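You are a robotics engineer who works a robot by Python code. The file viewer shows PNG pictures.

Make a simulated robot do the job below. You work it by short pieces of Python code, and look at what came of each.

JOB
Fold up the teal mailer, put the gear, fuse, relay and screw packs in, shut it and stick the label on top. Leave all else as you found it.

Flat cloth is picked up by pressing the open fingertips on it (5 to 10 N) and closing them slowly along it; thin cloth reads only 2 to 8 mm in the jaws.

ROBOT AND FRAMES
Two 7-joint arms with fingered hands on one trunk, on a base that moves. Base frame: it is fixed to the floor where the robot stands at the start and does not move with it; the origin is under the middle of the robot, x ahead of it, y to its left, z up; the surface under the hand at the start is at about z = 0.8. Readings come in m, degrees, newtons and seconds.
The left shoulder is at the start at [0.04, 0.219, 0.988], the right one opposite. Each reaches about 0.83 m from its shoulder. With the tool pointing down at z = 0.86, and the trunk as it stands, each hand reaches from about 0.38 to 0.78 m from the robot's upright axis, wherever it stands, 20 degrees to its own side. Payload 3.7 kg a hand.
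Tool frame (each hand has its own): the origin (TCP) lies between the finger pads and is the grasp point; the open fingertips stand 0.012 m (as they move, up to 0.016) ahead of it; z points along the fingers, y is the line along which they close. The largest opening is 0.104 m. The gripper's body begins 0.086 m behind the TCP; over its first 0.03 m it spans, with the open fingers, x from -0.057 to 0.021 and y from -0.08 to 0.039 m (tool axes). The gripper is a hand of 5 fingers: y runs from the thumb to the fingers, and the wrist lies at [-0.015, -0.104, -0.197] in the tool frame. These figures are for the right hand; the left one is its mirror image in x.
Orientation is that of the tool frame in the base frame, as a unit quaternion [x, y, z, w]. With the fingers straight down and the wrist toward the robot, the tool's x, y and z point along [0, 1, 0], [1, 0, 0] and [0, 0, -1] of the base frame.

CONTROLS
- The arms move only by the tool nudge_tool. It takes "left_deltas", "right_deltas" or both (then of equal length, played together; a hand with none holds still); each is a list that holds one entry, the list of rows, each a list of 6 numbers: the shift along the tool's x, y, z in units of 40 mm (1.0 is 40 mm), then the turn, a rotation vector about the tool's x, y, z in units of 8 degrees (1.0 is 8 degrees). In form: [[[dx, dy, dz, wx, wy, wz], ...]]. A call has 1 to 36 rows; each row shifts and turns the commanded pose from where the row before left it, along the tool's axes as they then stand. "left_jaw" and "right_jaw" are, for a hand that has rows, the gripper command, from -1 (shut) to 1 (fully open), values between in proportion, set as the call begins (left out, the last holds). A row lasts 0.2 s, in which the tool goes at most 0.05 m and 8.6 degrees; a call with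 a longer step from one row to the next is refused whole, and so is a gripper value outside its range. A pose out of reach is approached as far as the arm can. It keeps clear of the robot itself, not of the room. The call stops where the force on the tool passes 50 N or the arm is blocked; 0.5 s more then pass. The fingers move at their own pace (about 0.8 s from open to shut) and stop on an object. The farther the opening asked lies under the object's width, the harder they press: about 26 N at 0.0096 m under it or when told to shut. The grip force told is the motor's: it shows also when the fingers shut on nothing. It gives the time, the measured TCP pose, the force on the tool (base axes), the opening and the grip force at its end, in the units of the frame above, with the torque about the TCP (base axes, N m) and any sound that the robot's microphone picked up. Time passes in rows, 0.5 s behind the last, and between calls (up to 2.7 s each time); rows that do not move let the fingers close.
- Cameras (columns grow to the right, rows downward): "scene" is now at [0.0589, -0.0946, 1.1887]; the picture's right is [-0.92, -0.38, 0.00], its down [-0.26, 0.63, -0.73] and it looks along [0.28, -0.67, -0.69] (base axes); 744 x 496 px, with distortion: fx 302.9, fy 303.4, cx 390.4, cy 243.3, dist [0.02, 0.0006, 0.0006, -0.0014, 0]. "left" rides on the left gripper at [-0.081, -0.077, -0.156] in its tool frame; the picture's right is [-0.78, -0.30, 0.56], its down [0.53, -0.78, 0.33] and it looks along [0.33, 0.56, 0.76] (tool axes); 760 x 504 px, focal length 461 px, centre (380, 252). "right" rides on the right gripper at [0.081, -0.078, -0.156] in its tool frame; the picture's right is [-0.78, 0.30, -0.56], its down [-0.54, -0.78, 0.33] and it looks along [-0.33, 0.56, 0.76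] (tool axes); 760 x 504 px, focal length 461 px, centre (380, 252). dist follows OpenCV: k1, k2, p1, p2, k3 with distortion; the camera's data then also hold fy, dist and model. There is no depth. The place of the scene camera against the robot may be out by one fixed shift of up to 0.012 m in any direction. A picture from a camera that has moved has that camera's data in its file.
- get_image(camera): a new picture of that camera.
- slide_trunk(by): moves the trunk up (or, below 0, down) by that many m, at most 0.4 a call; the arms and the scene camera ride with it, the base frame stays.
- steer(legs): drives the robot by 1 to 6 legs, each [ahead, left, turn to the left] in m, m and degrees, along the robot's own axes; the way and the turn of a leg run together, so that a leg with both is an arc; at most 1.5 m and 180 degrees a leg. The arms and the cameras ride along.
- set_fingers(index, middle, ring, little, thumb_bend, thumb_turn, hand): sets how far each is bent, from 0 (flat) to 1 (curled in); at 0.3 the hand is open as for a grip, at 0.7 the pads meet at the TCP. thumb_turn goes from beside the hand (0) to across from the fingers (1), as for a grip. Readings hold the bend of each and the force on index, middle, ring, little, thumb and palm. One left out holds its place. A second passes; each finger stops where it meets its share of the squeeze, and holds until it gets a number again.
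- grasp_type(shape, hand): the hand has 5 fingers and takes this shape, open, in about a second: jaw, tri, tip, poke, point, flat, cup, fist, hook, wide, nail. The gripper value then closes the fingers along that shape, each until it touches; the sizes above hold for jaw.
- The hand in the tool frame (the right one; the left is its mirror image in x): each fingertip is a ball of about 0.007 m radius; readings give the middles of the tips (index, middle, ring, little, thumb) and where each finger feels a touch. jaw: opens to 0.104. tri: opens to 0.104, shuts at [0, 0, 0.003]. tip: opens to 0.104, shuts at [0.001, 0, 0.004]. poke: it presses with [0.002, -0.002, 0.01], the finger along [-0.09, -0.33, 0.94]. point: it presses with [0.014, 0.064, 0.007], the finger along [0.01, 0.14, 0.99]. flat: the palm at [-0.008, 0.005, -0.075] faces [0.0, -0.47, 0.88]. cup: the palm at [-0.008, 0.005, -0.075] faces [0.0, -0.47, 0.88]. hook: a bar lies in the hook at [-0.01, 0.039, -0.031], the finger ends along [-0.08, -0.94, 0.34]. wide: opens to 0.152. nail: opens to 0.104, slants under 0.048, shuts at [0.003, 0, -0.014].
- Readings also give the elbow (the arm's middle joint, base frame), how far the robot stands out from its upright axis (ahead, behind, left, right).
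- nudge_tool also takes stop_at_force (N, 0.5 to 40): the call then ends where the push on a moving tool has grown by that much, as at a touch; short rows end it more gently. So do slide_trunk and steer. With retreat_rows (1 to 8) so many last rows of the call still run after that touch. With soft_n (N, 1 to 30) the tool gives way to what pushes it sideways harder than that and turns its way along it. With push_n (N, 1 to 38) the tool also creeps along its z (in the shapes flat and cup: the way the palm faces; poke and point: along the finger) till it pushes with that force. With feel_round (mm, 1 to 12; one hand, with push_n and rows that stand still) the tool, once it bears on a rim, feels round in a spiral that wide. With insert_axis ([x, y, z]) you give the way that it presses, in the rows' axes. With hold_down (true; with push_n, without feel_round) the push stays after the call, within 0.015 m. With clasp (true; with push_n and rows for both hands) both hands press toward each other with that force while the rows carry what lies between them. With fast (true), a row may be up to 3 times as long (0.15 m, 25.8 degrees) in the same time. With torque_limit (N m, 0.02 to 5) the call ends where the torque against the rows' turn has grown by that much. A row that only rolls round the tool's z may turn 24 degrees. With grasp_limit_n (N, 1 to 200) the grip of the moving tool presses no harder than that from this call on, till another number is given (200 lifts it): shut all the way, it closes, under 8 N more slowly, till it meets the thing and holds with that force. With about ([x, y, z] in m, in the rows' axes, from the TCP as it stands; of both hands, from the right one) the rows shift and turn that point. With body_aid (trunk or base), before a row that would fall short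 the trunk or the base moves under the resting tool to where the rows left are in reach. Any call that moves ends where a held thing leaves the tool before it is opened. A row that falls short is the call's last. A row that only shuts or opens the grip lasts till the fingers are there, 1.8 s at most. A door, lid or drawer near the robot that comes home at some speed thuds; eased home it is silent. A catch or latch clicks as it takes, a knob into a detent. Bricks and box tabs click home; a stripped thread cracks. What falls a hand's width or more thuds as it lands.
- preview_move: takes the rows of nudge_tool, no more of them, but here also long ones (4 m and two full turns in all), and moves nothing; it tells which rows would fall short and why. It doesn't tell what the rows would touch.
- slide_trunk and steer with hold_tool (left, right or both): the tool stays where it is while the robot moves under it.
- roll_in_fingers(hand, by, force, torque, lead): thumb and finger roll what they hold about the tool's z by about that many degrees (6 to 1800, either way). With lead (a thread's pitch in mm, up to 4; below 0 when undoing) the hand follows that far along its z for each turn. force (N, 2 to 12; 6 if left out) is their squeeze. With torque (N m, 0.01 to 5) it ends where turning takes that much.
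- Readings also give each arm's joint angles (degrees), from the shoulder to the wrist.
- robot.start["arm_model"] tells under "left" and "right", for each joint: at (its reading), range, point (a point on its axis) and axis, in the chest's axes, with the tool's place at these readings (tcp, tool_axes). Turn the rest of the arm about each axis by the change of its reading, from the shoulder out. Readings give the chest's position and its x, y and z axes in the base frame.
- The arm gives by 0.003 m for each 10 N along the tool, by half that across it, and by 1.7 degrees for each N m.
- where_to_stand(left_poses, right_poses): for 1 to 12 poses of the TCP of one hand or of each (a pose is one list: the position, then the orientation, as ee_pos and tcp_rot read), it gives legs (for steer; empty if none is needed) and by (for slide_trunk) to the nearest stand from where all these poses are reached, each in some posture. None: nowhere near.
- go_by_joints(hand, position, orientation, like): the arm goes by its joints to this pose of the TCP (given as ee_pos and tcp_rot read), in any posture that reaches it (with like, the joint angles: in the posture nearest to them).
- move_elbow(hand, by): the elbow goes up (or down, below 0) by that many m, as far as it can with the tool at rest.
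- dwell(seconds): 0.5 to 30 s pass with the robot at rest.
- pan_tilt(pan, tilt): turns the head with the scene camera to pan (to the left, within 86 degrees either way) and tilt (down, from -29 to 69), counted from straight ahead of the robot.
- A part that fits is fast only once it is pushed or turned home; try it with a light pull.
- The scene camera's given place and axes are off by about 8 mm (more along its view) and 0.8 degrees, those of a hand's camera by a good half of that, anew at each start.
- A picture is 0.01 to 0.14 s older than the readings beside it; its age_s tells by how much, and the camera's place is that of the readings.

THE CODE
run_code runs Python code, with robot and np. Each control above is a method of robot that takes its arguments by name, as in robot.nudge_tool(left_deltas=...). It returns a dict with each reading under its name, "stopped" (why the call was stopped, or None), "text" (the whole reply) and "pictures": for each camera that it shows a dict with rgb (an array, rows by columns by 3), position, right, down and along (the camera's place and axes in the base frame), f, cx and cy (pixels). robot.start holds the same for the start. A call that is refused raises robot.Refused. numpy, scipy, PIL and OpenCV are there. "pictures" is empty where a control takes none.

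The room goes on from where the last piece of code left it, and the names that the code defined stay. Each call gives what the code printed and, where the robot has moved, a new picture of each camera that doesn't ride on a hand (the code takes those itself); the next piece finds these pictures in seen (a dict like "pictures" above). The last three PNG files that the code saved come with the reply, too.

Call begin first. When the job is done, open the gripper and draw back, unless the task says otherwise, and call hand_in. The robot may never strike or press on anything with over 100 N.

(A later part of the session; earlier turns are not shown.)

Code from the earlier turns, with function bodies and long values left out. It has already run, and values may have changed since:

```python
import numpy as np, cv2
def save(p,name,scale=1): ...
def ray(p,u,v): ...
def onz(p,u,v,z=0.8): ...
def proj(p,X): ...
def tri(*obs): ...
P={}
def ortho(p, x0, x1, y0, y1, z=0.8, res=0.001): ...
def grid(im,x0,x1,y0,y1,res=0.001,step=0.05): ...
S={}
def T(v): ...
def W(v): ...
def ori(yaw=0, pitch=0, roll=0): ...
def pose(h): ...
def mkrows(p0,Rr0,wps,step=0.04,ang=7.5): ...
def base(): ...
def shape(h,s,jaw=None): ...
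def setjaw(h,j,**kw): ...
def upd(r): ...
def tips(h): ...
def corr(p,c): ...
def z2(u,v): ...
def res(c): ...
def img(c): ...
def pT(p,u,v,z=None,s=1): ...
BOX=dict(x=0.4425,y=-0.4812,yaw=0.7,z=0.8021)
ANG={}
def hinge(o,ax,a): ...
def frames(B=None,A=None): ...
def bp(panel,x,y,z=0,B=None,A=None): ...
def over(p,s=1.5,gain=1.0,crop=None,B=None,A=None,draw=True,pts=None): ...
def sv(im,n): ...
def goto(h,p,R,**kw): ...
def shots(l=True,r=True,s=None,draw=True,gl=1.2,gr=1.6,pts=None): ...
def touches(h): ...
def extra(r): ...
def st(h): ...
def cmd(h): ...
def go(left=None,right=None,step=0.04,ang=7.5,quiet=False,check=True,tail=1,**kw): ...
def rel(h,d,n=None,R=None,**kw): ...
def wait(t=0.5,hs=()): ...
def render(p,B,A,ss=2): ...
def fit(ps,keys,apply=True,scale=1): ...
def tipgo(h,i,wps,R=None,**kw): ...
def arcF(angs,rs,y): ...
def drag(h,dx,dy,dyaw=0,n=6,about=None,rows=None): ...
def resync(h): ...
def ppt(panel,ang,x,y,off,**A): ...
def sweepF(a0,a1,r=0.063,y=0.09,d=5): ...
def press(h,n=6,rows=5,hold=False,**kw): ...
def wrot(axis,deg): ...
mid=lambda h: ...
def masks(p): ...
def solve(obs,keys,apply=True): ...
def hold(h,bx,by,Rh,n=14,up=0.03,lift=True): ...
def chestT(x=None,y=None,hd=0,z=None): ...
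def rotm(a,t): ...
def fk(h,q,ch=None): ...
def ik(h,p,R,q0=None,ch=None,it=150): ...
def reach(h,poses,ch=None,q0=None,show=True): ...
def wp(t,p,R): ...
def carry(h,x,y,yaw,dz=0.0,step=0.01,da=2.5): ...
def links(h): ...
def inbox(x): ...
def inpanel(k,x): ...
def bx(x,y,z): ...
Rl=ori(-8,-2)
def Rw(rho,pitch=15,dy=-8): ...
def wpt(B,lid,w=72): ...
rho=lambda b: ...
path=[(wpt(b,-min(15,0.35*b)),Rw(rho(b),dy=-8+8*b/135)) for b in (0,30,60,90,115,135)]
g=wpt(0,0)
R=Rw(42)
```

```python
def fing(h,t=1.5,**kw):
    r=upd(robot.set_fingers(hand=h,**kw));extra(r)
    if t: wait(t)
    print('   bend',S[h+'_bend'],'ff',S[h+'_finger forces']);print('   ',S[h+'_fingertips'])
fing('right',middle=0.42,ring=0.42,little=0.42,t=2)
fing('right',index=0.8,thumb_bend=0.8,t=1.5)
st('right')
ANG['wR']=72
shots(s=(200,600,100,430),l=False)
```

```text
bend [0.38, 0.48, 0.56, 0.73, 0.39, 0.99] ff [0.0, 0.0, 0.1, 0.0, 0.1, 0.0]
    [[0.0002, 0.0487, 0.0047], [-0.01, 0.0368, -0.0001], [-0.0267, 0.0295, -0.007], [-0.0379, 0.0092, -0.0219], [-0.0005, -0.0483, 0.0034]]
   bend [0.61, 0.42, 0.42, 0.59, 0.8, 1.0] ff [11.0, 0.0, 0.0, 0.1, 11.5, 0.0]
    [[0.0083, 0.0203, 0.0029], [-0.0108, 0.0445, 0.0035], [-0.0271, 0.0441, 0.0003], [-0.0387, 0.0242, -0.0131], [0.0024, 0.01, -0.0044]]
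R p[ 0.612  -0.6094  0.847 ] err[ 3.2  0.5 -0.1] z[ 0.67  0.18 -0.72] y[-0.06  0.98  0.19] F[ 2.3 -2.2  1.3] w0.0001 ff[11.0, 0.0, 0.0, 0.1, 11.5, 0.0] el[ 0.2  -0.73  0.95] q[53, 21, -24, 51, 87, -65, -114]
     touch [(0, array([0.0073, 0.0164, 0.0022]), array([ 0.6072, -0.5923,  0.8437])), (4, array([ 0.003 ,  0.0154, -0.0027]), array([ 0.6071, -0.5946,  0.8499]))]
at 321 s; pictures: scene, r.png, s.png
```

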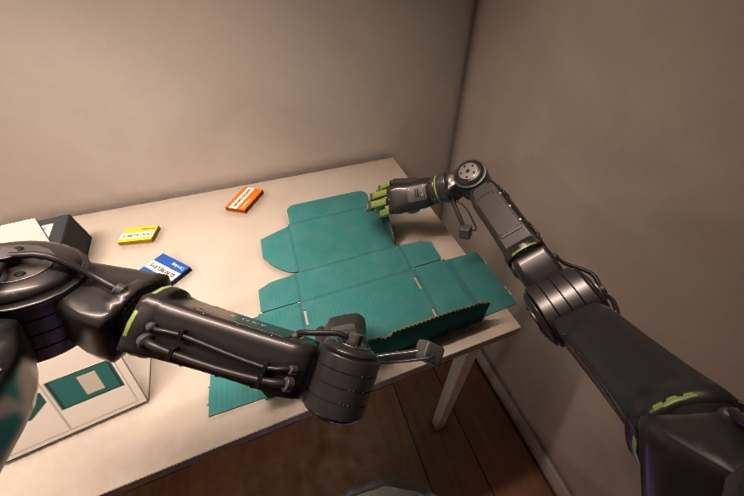

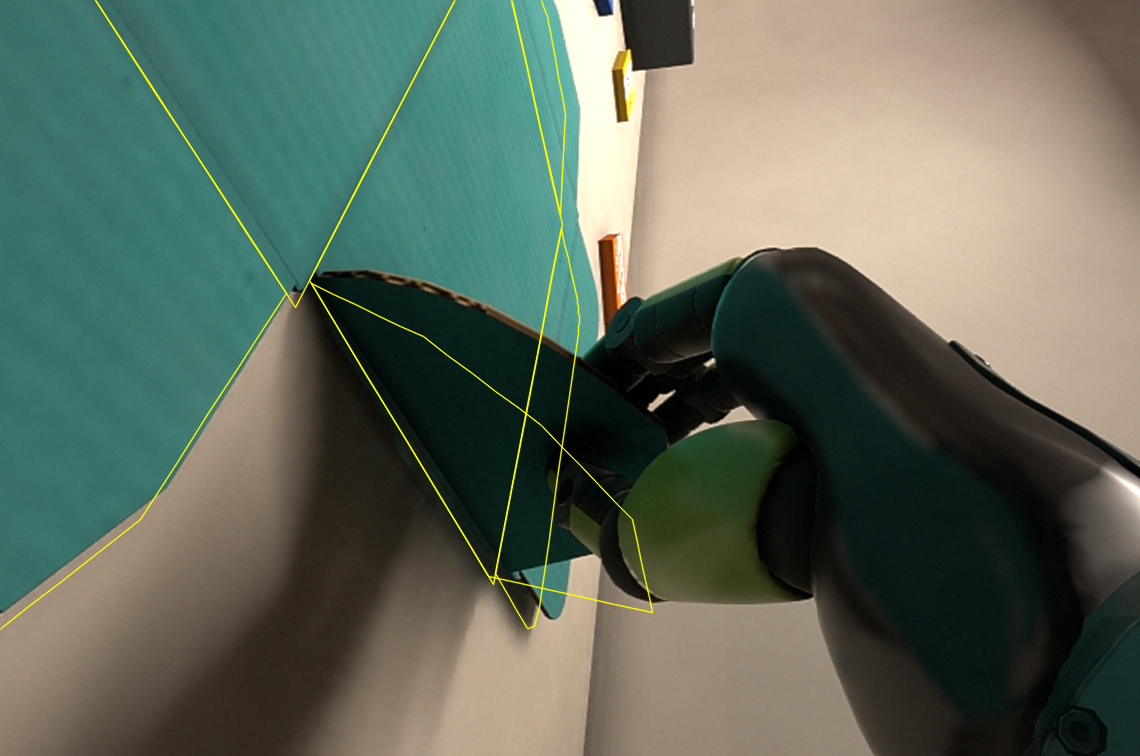

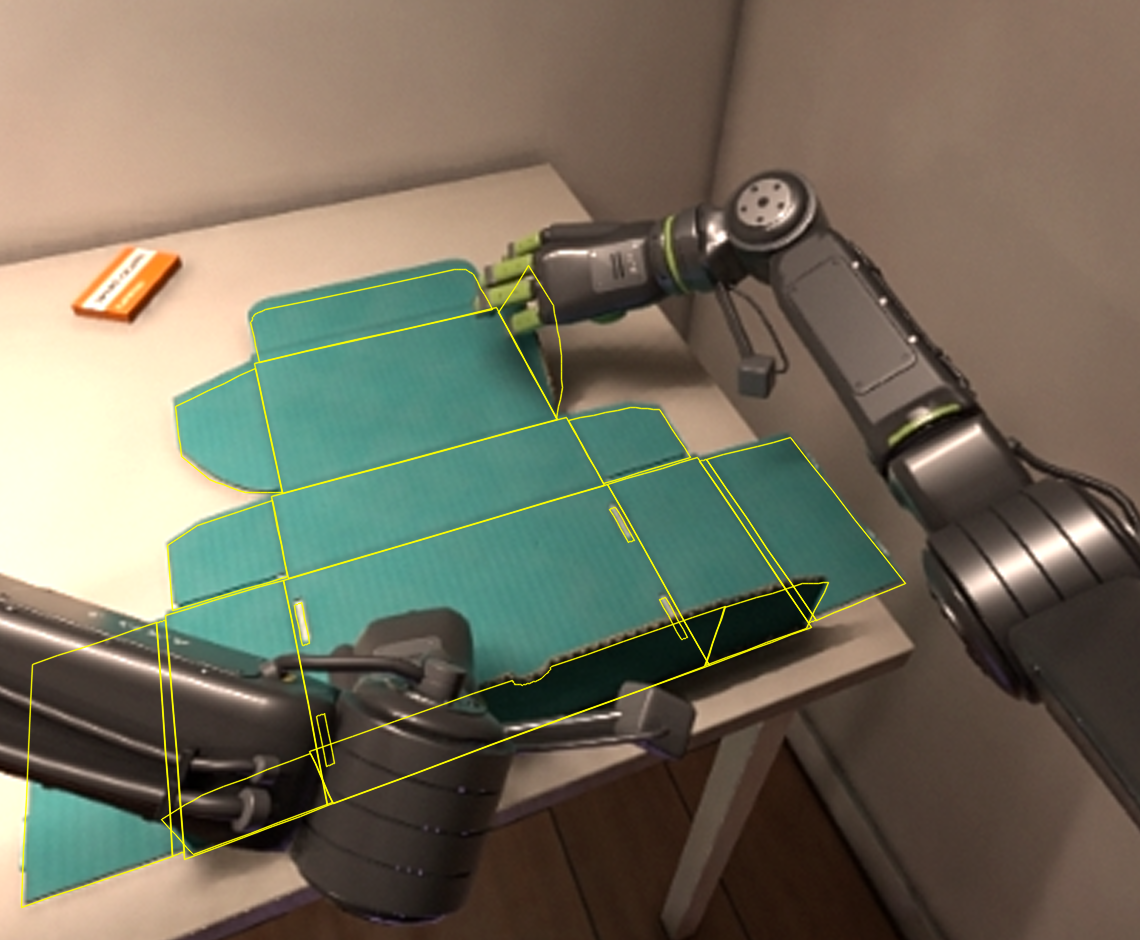

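```python
tp=np.array([0.005,0.016,0.0])
def wpt(B,lid,w=76): return ppt('wR',w,.235,-.1135-.042,0,B=B,lid=lid)
lidf=lambda b:-min(15,0.35*b)
def sweepB(b0,b1,d=5):
    n=max(1,int(round(abs(b1-b0)/d)))
    return [(wpt(b,lidf(b)),Rw(rho(b),dy=-8+8*b/135),1) for b in np.linspace(b0,b1,n+1)[1:]]
tipgo('right',tp,[(wpt(2,0),None,2)]+sweepB(2,60));st('left')
ANG.update(B=60,lid=-15,wR=76)
P['s']=img('scene');P['l']=img('left');P['r']=img('right')
fit([P['l'],P['s'],P['r']],['x','y','yaw','B','lid'],scale=1.5)
shots(s=(180,600,60,430),l=False)
```

```text
R p[ 0.5243 -0.6237  0.9507] err[ 0.9 -0.2 -2.1] z[ 0.75  0.22 -0.62] y[-0.15  0.98  0.16] F[-0.1  1.  -4.2] w0.0007 ff[4.8, 0.0, 0.1, 0.0, 4.7, 0.1] el[ 0.14 -0.8   0.94] q[43, 36, -19, 88, 91, -68, -99]
     touch [(0, array([0.0065, 0.0096, 0.002 ]), array([ 0.5202, -0.6137,  0.946 ])), (4, array([ 0.0017,  0.0068, -0.0032]), array([ 0.5198, -0.6177,  0.9525]))]
     tip [ 0.5187 -0.6079  0.9495]
L p[ 0.2916 -0.4403  0.814 ] z[ 0.01  0.   -1.  ] y[ 0.99 -0.14  0.01] F[-0.5  0.4 22.3] w0.0663 ff[0.1, 22.2, 0.0, 0.0, 0.0, 0.0] el[ 0.32 -0.16  1.09] q[85, 10, -109, 124, 41, -93, 117]
     touch [(1, array([0.0112, 0.0422, 0.0116]), array([ 0.335 , -0.4349,  0.8027]))]
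fit cost 29948 -> 22554 {'x': 0.3706, 'y': -0.4914, 'yaw': 0.7, 'B': 53.9, 'lid': -3.4}
at 325 s; pictures: scene, r.png, s.png
```

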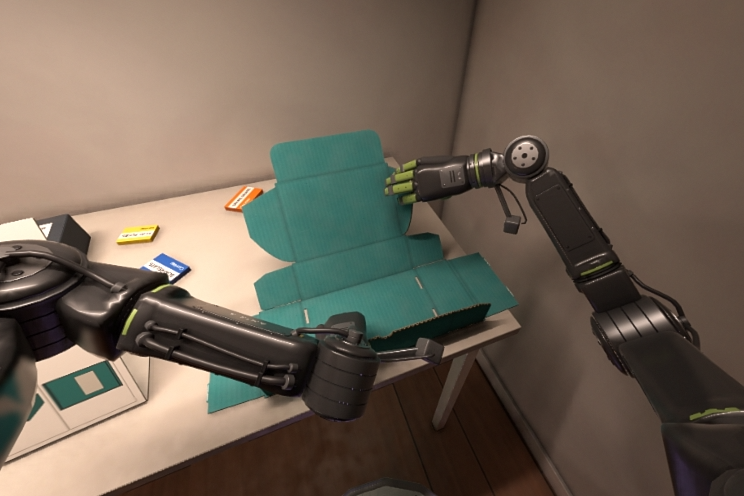

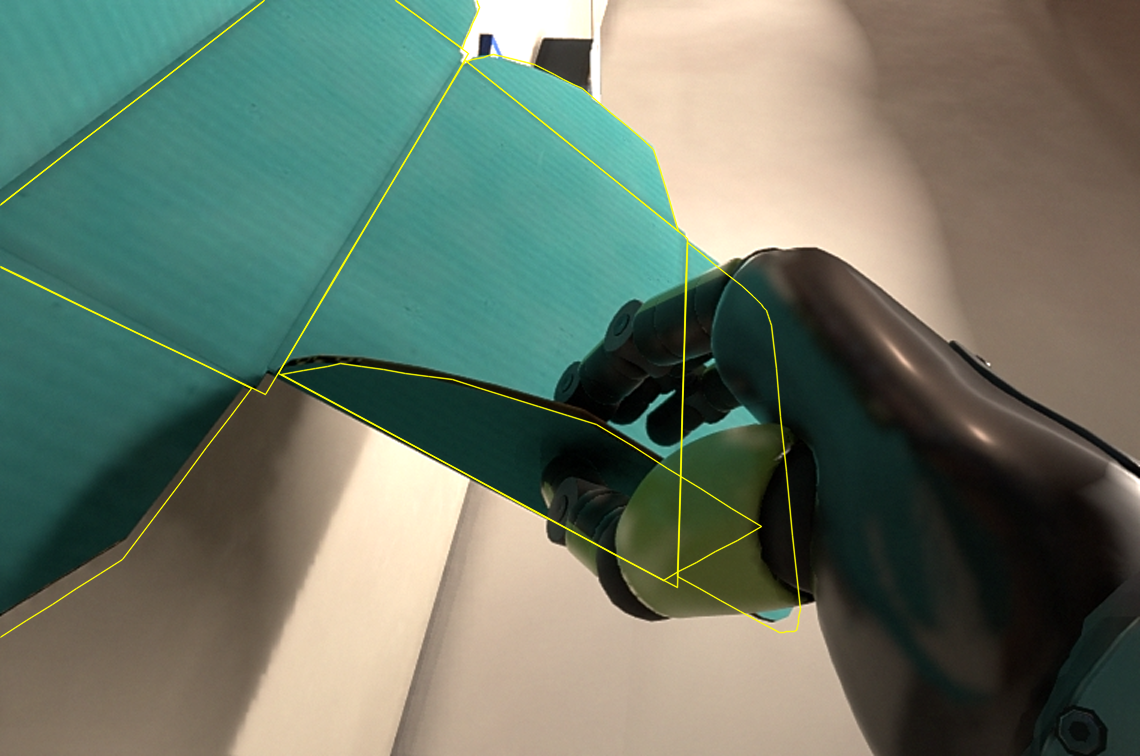

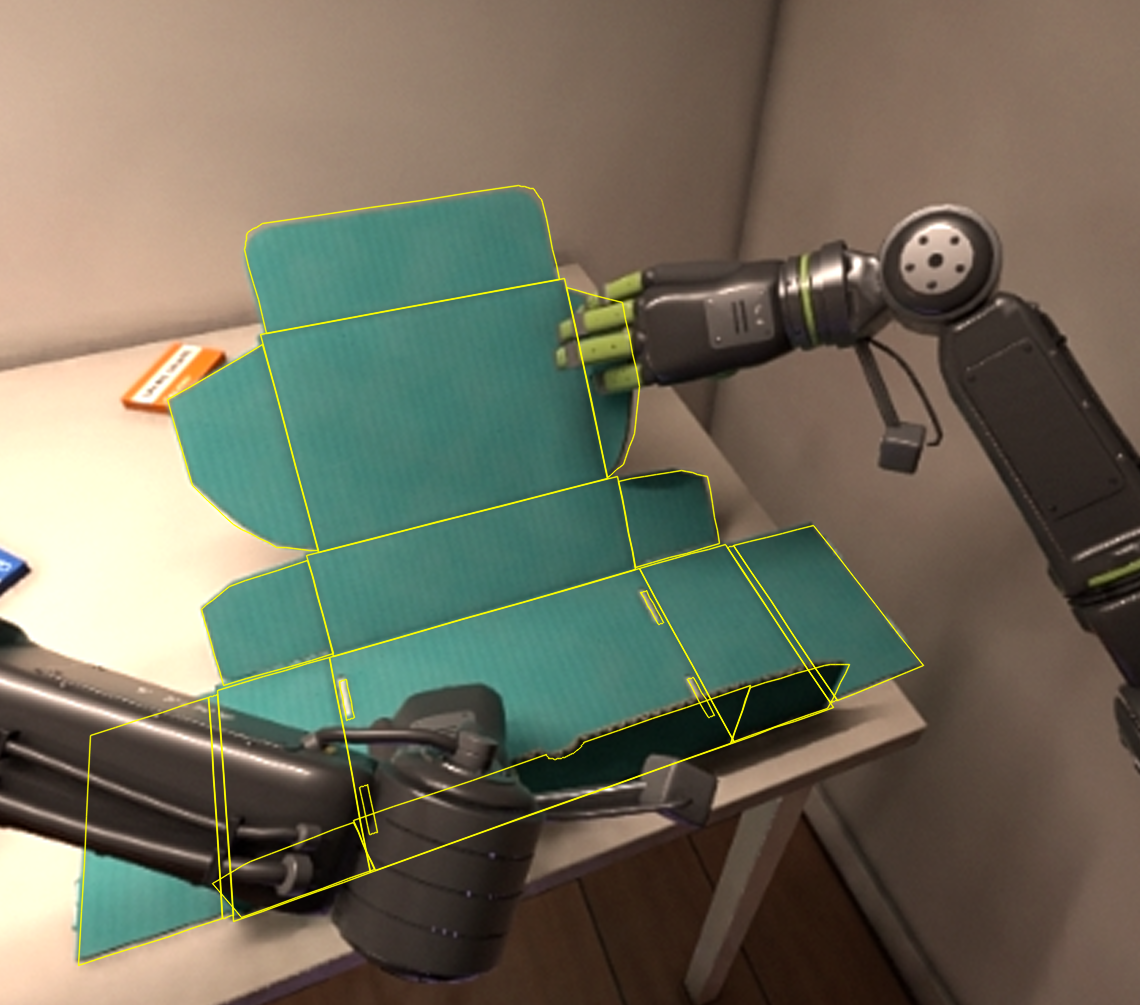

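```python
fing('right',index=0.9,thumb_bend=0.82,t=0)
def pinchpt(h):
    t=np.array(S[h+'_fingertips']);return (t[0]+t[4])/2
tp=pinchpt('right');p,R=pose('right');w=inpanel('lid',p+R@tp);print(tp,w)
def wpt(B,lid): return ppt('lid',lid,w[0]-0.002,w[1],w[2],B=B)
lidf=lambda b:-8
tipgo('right',tp,sweepB(57,105));st('left')
ANG.update(B=105,lid=-10)
P['s']=img('scene');P['l']=img('left');P['r']=img('right')
fit([P['l'],P['s'],P['r']],['x','y','yaw','B','lid'],scale=1.5)
shots(s=(150,620,40,440))
```

```text
bend [0.59, 0.42, 0.42, 0.46, 0.81, 1.0] ff [10.1, 0.0, 0.1, 0.1, 10.0, 0.0]
    [[0.0071, 0.0204, 0.004], [-0.0108, 0.0445, 0.0035], [-0.0271, 0.0441, 0.0003], [-0.0418, 0.0399, -0.0119], [0.002, 0.0086, -0.004]]
[0.0046 0.0145 0.    ] [ 0.2373 -0.1202  0.0387]
R p[ 0.3917 -0.625   0.9503] err[0.1 0.4 1.2] z[ 0.81  0.25 -0.54] y[-0.19  0.97  0.15] F[ 1.4 -0.2  0.7] w0.0001 ff[10.3, 0.0, 0.0, 0.0, 11.2, 0.0] el[ 0.01 -0.85  0.92] q[14, 48, -1, 118, 97, -61, -98]
     touch [(0, array([0.0061, 0.0185, 0.0032]), array([ 0.3872, -0.6062,  0.9463])), (4, array([ 0.0021,  0.0158, -0.0045]), array([ 0.3838, -0.6108,  0.9534]))]
     tip [ 0.3863 -0.6109  0.9487]
L p[ 0.2916 -0.4406  0.814 ] z[ 0.01  0.   -1.  ] y[ 0.99 -0.14  0.01] F[ 1.1  0.9 21.9] w0.0665 ff[0.1, 21.2, 0.0, 0.1, 0.1, 0.1] el[ 0.32 -0.16  1.09] q[85, 10, -109, 124, 41, -93, 117]
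     touch [(1, array([0.0101, 0.0411, 0.0124]), array([ 0.3338, -0.4363,  0.802 ]))]
fit cost 26751 -> 14483 {'x': 0.3704, 'y': -0.4876, 'yaw': 0.2, 'B': 95.0, 'lid': 7.9}
at 328 s; pictures: scene, l.png, r.png, s.png
```

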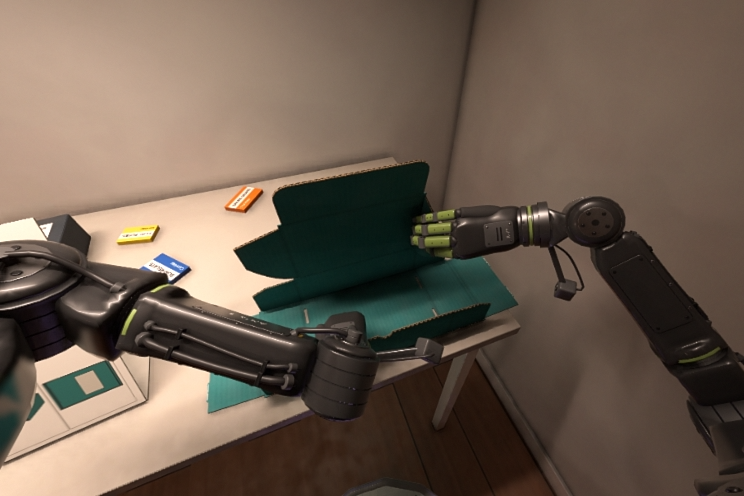

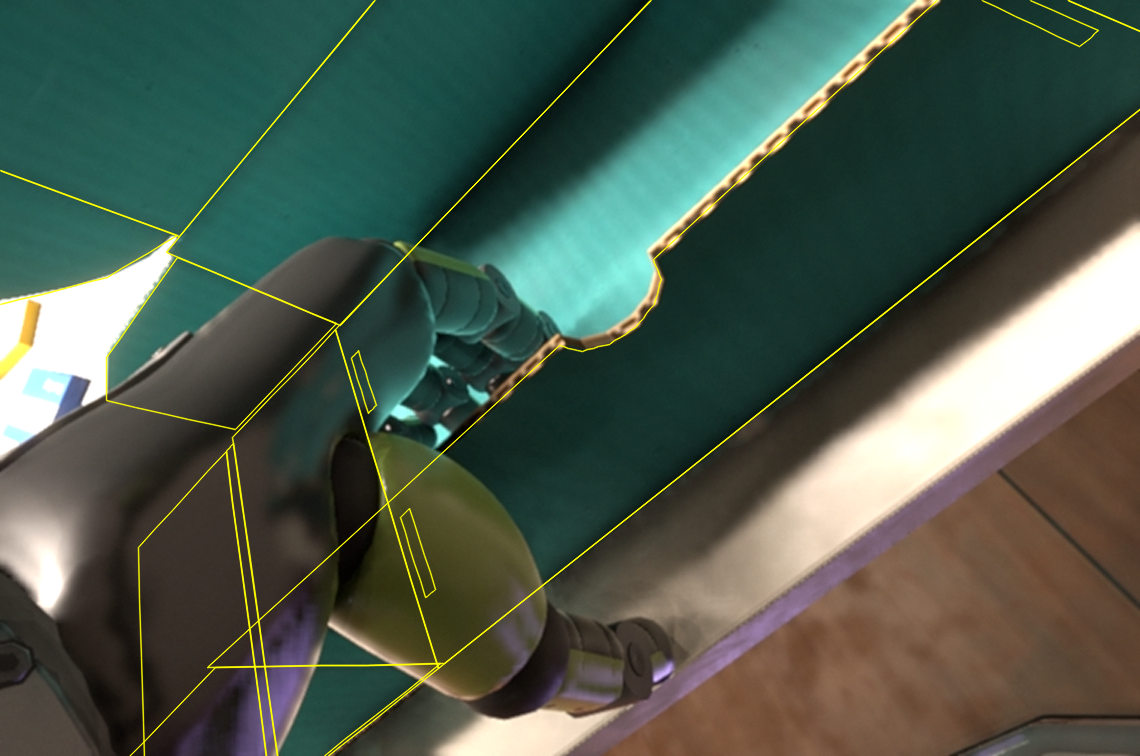

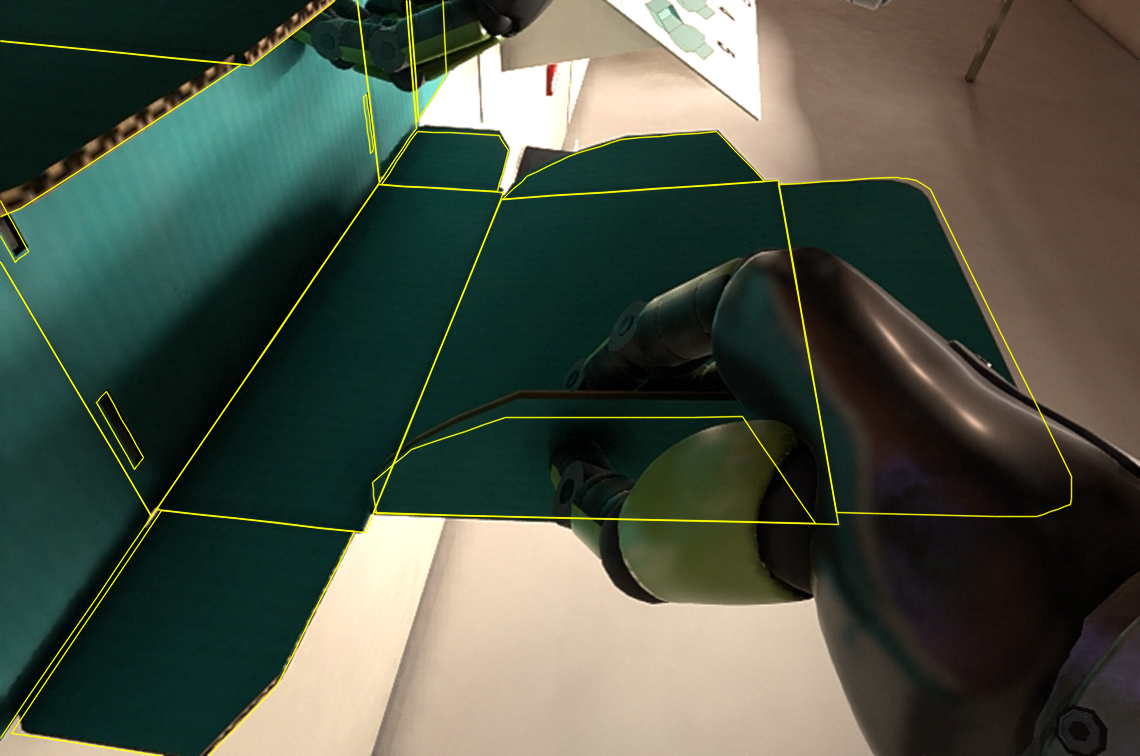

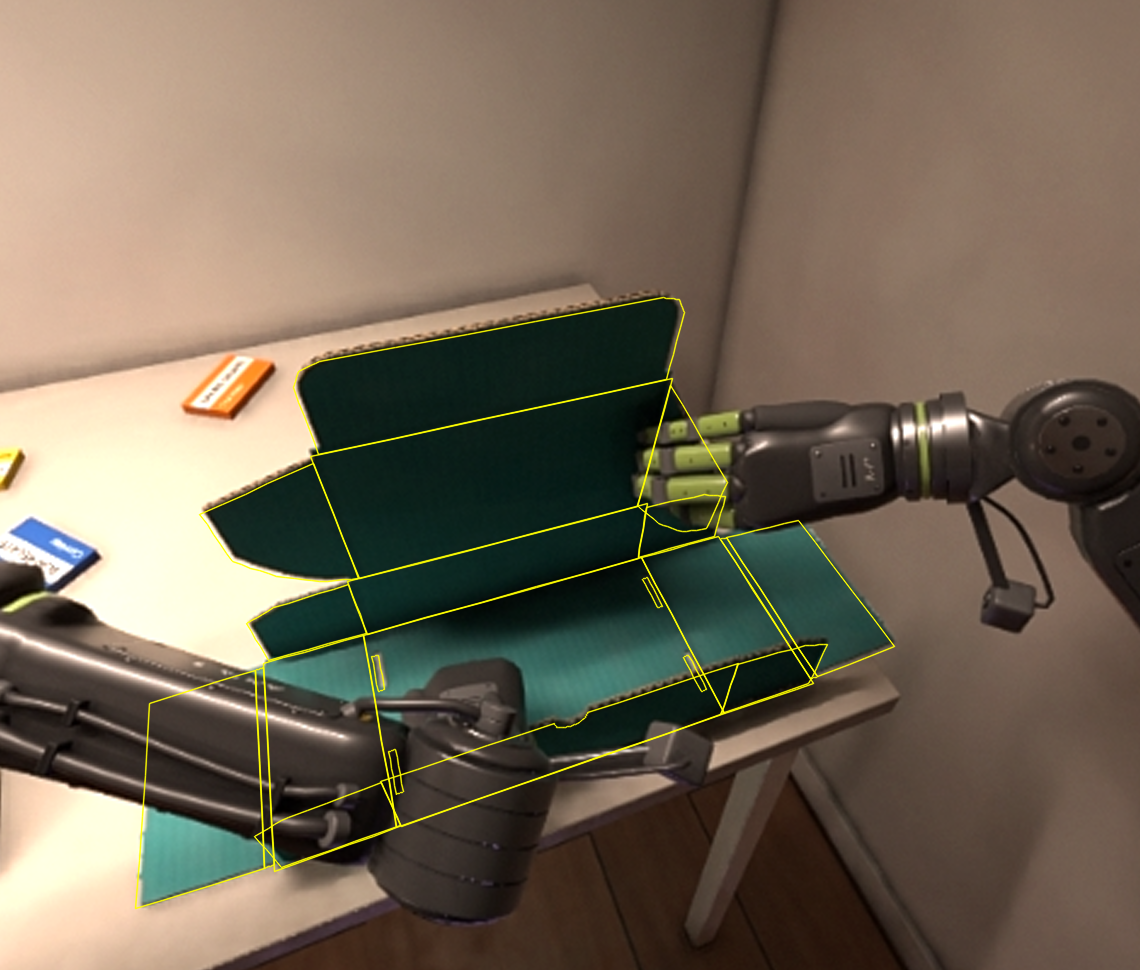

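```python
wait(0.5)
tp=pinchpt('right');p,R=pose('right');w=inpanel('lid',p+R@tp);print(tp,w)
def wpt(B,lid): return ppt('lid',lid,w[0],w[1],w[2],B=B)
lidf=lambda b:8-8*(b-95)/35
tipgo('right',tp,sweepB(95,130,d=4));st('left')
ANG.update(B=125,lid=8,wR=84)
P['s']=img('scene');P['l']=img('left');P['r']=img('right')
fit([P['l'],P['s'],P['r']],['x','y','yaw','B','lid','tuck'],scale=1.5)
shots(s=(150,620,40,440))
```

```text
[ 0.004   0.0163 -0.001 ] [ 0.2419 -0.1218  0.0435]
R p[ 0.321  -0.6242  0.9012] err[-2.3  1.   3.8] z[ 0.84  0.26 -0.47] y[-0.23  0.97  0.12] F[-2.7  0.7  7.1] w0.0001 ff[7.7, 0.1, 0.0, 12.3, 11.6, 0.1] el[-0.09 -0.83  0.9 ] q[-13, 45, 13, 128, 100, -57, -113]
     touch [(0, array([0.005 , 0.0149, 0.0013]), array([ 0.3162, -0.6095,  0.8981])), (3, array([-0.0457,  0.0302, -0.043 ]), array([ 0.3003, -0.606 ,  0.9652])), (4, array([-0.0004,  0.0129, -0.0033]), array([ 0.3155, -0.6126,  0.9047]))]
     tip [ 0.3145 -0.6087  0.9003]
L p[ 0.2915 -0.4409  0.8154] z[ 0.01  0.   -1.  ] y[ 0.99 -0.14  0.01] F[ 1.8 -0.6 20.7] w0.0667 ff[0.1, 20.1, 0.0, 0.0, 0.0, 0.0] el[ 0.32 -0.16  1.09] q[85, 10, -109, 124, 41, -93, 117]
     touch [(1, array([0.01  , 0.0426, 0.0121]), array([ 0.3352, -0.4368,  0.8038]))]
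fit cost 23432 -> 17752 {'x': 0.37, 'y': -0.4876, 'yaw': 0.2, 'B': 124.7, 'lid': 2.7, 'tuck': 0.2}
at 331 s; pictures: scene, l.png, r.png, s.png
```

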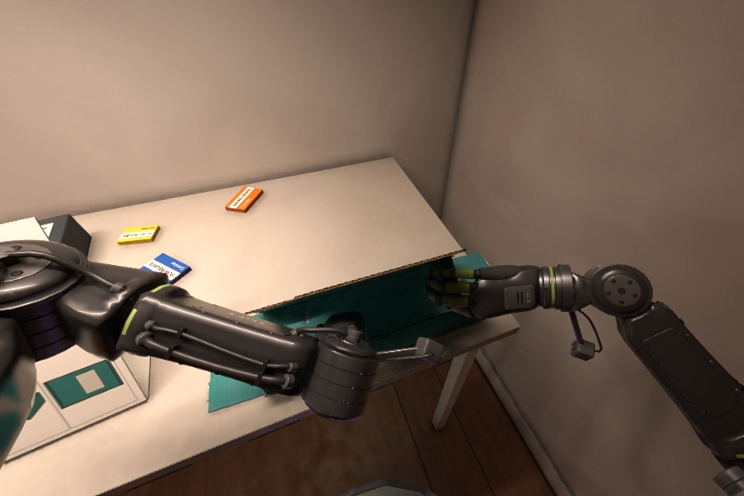

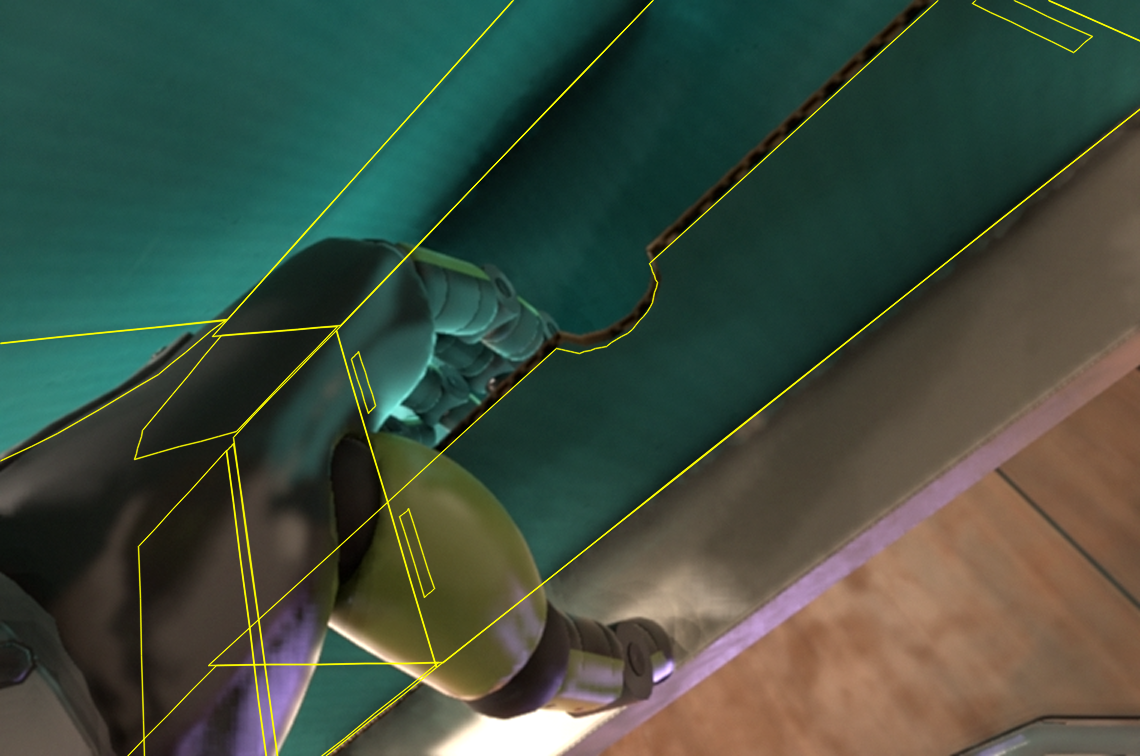

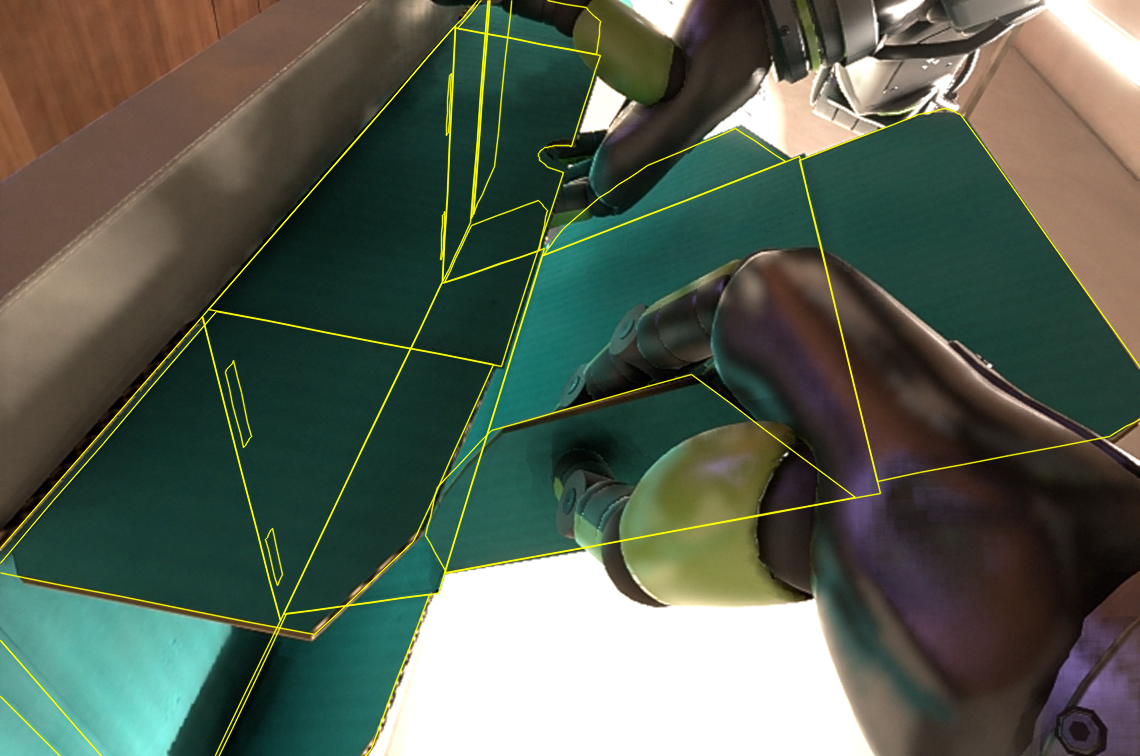

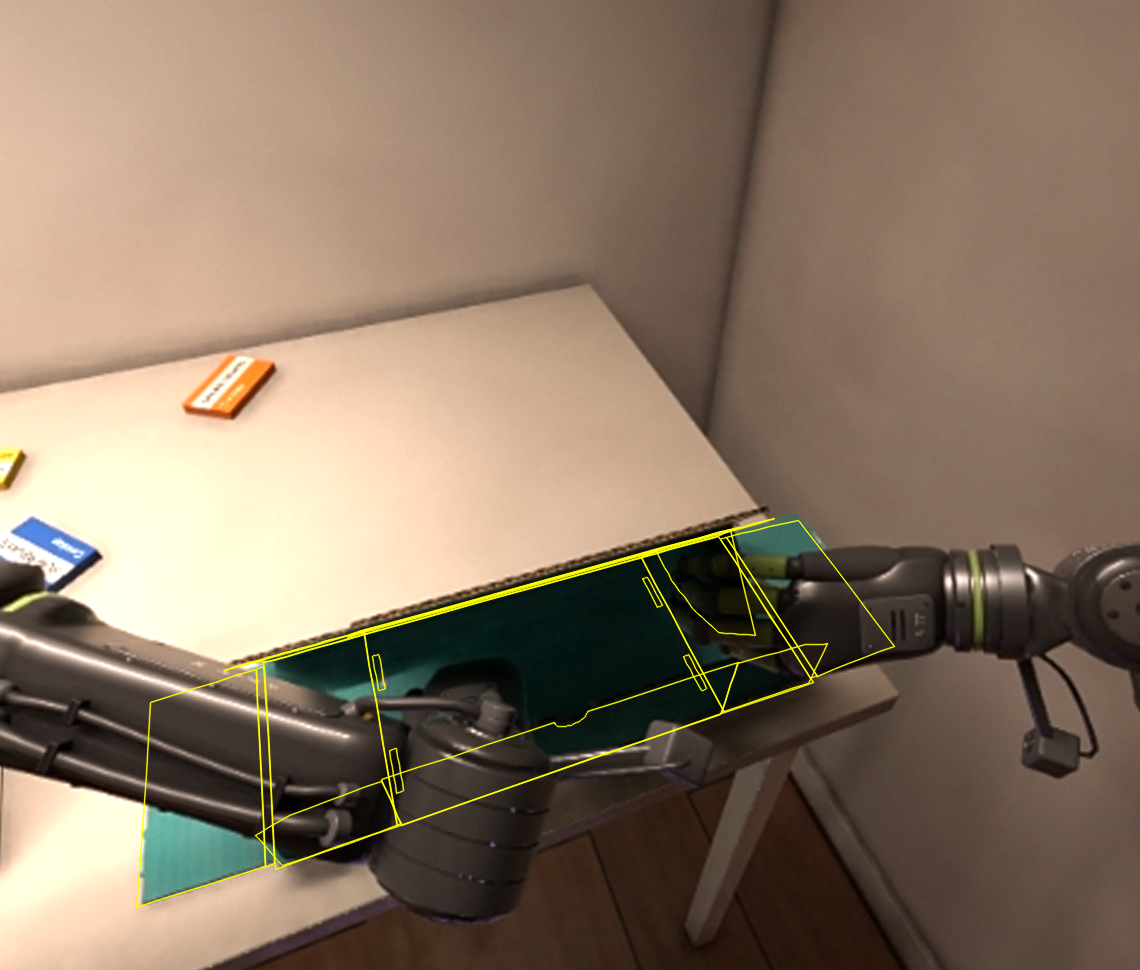

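```python
wait(0.5)
tp=pinchpt('right');p,R=pose('right');w=inpanel('lid',p+R@tp);print(tp,w)
tipgo('right',tp,[(wpt(131.5,3),Rw(69,dy=0),5)]);st('left')
ANG.update(B=131)
P['s']=img('scene');P['l']=img('left');P['r']=img('right')
fit([P['l'],P['s'],P['r']],['B','lid'],scale=1)
tipgo('right',tp,[(wpt(b,0),Rw(69-(131-b)*0.35,dy=0),1) for b in np.linspace(128,90,9)]);
ANG.update(B=90,lid=0)
P['s']=img('scene');P['l']=img('left');P['r']=img('right')
fit([P['l'],P['s'],P['r']],['x','y','yaw','B','lid'],scale=1)
shots(s=(150,620,40,440),l=False)
```

```text
[ 0.003   0.0144 -0.0002] [ 0.243  -0.1225  0.0522]
R p[ 0.31   -0.6238  0.8858] err[-0.1  0.4  1.3] z[ 0.9   0.26 -0.35] y[-0.24  0.97  0.09] F[1.1 1.1 4.4] w0.0001 ff[7.9, 0.0, 0.1, 6.7, 12.2, 0.0] el[-0.12 -0.8   0.88] q[-20, 38, 16, 128, 102, -56, -130]
     touch [(0, array([0.0047, 0.0152, 0.003 ]), array([ 0.3074, -0.6084,  0.8817])), (3, array([-0.0464,  0.0292, -0.0413]), array([ 0.2822, -0.606 ,  0.946 ])), (4, array([ 0.001 ,  0.0142, -0.002 ]), array([ 0.3044, -0.6106,  0.8868]))]
     tip [ 0.3052 -0.61    0.8844]
L p[ 0.2933 -0.4397  0.8147] z[ 0.01  0.   -1.  ] y[ 0.99 -0.14  0.01] F[ 4.  -0.7 20. ] w0.0665 ff[0.0, 20.1, 0.1, 0.0, 0.0, 0.1] el[ 0.32 -0.16  1.09] q[85, 10, -109, 124, 41, -93, 117]
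     touch [(1, array([0.0116, 0.0416, 0.0124]), array([ 0.3362, -0.4339,  0.8027]))]
fit cost 17251 -> 17006 {'B': 133.1, 'lid': 0.5}
R p[ 0.4048 -0.6217  0.963 ] err[-0.4  2.1 -0.2] z[ 0.78  0.27 -0.56] y[-0.22  0.96  0.16] F[ 1.8 -0.9 -2.7] w0.0001 ff[9.2, 0.0, 0.1, 0.0, 10.1, 0.0] el[ 0.03 -0.85  0.93] q[20, 49, -6, 115, 99, -62, -96]
     touch [(0, array([0.0061, 0.0168, 0.0021]), array([ 0.3992, -0.6049,  0.9595])), (4, array([ 0.0023,  0.0142, -0.0022]), array([ 0.3986, -0.6086,  0.9646]))]
     tip [ 0.3997 -0.6079  0.963 ]
fit cost 18923 -> 14422 {'x': 0.3697, 'y': -0.4875, 'yaw': 0.2, 'B': 92.1, 'lid': -0.2}
at 336 s; pictures: scene, r.png, s.png
```

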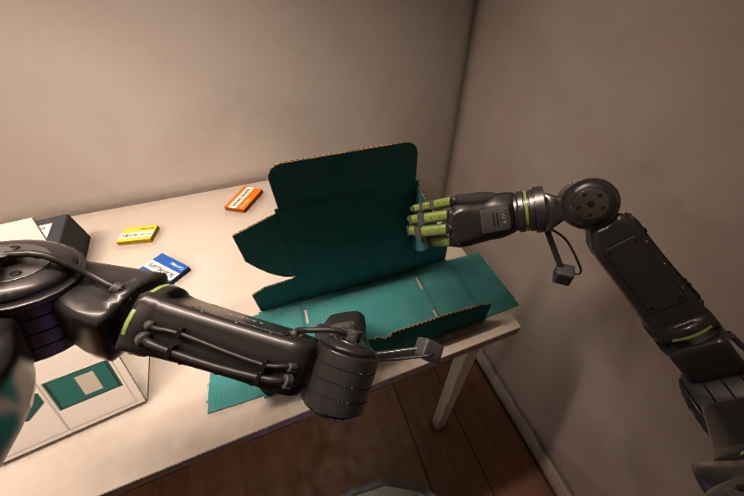

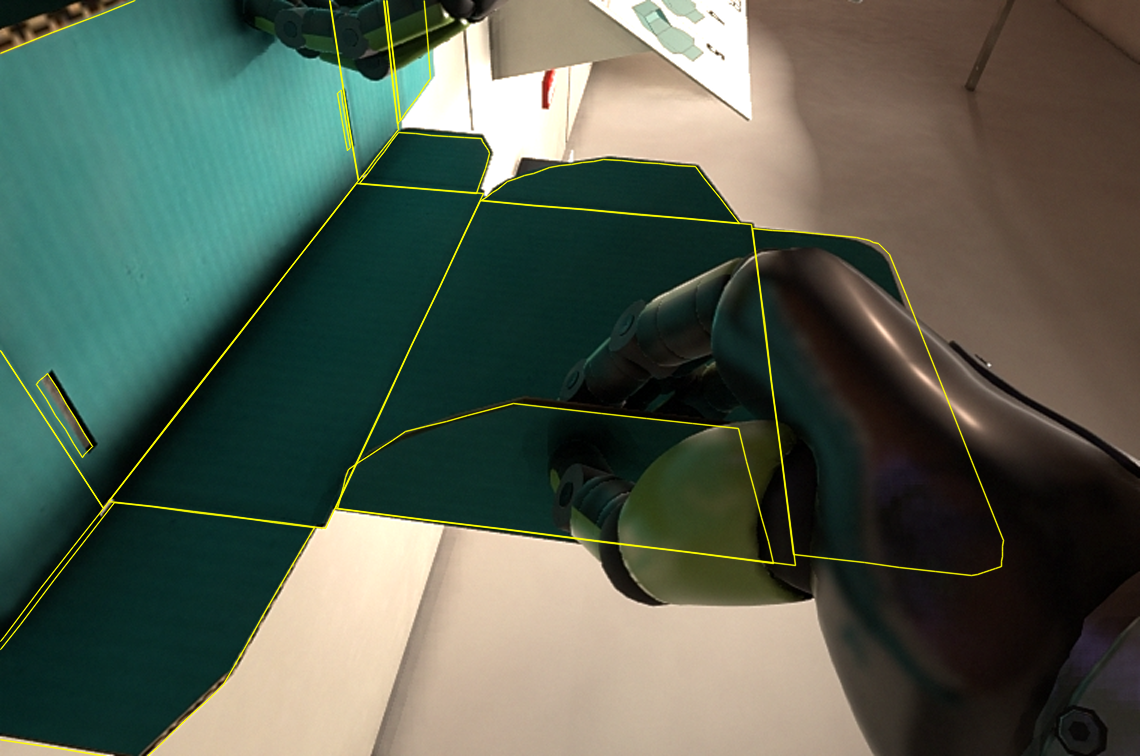

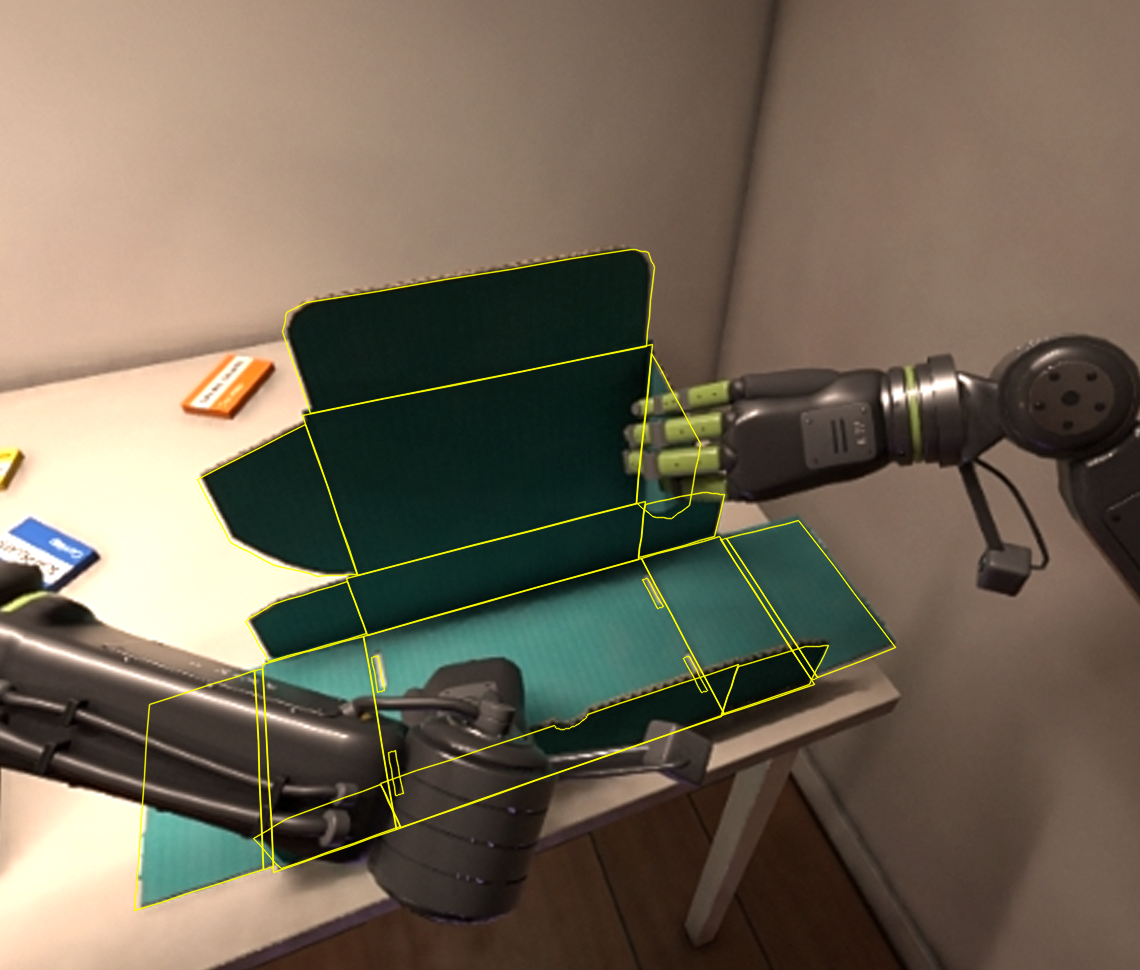

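```python
fing('right',index=0.4,thumb_bend=0.3,t=1.5)
p,R=cmd('right')
go(right=[(p-R[:,2]*0.07+[0,-0.01,0],None,4),([0.30,-0.68,1.0],ori(45,10))])
ANG.update(B=90,lid=0,wR=50)
P['s']=img('scene');P['l']=img('left');P['r']=img('right')
fit([P['l'],P['s'],P['r']],['B','lid','wR','tuck'],scale=1)
shots(s=(150,620,40,440),l=False)
```

```text
bend [0.4, 0.42, 0.42, 0.44, 0.34, 1.0] ff [0.0, 0.1, 0.0, 0.1, 0.1, 0.0]
    [[0.0063, 0.0456, 0.0039], [-0.0108, 0.0445, 0.0035], [-0.0271, 0.0441, 0.0003], [-0.0447, 0.0414, -0.0123], [-0.0099, -0.0576, 0.0008]]
R p[ 0.2991 -0.6791  1.0008] err[-0.9  0.9  0.8] z[ 0.12  0.12 -0.99] y[0.7  0.7  0.17] F[-0.3 -0.5 -0.3] w0.0905 ff[0.0, 0.0, 0.1, 0.0, 0.0, 0.1] el[-0.03 -0.92  1.08] q[20, 82, -2, 126, 104, -63, -13]
fit cost 15526 -> 14545 {'B': 89.8, 'lid': 0.8, 'wR': 51.5, 'tuck': 6.7}
at 342 s; pictures: scene, r.png, s.png
```

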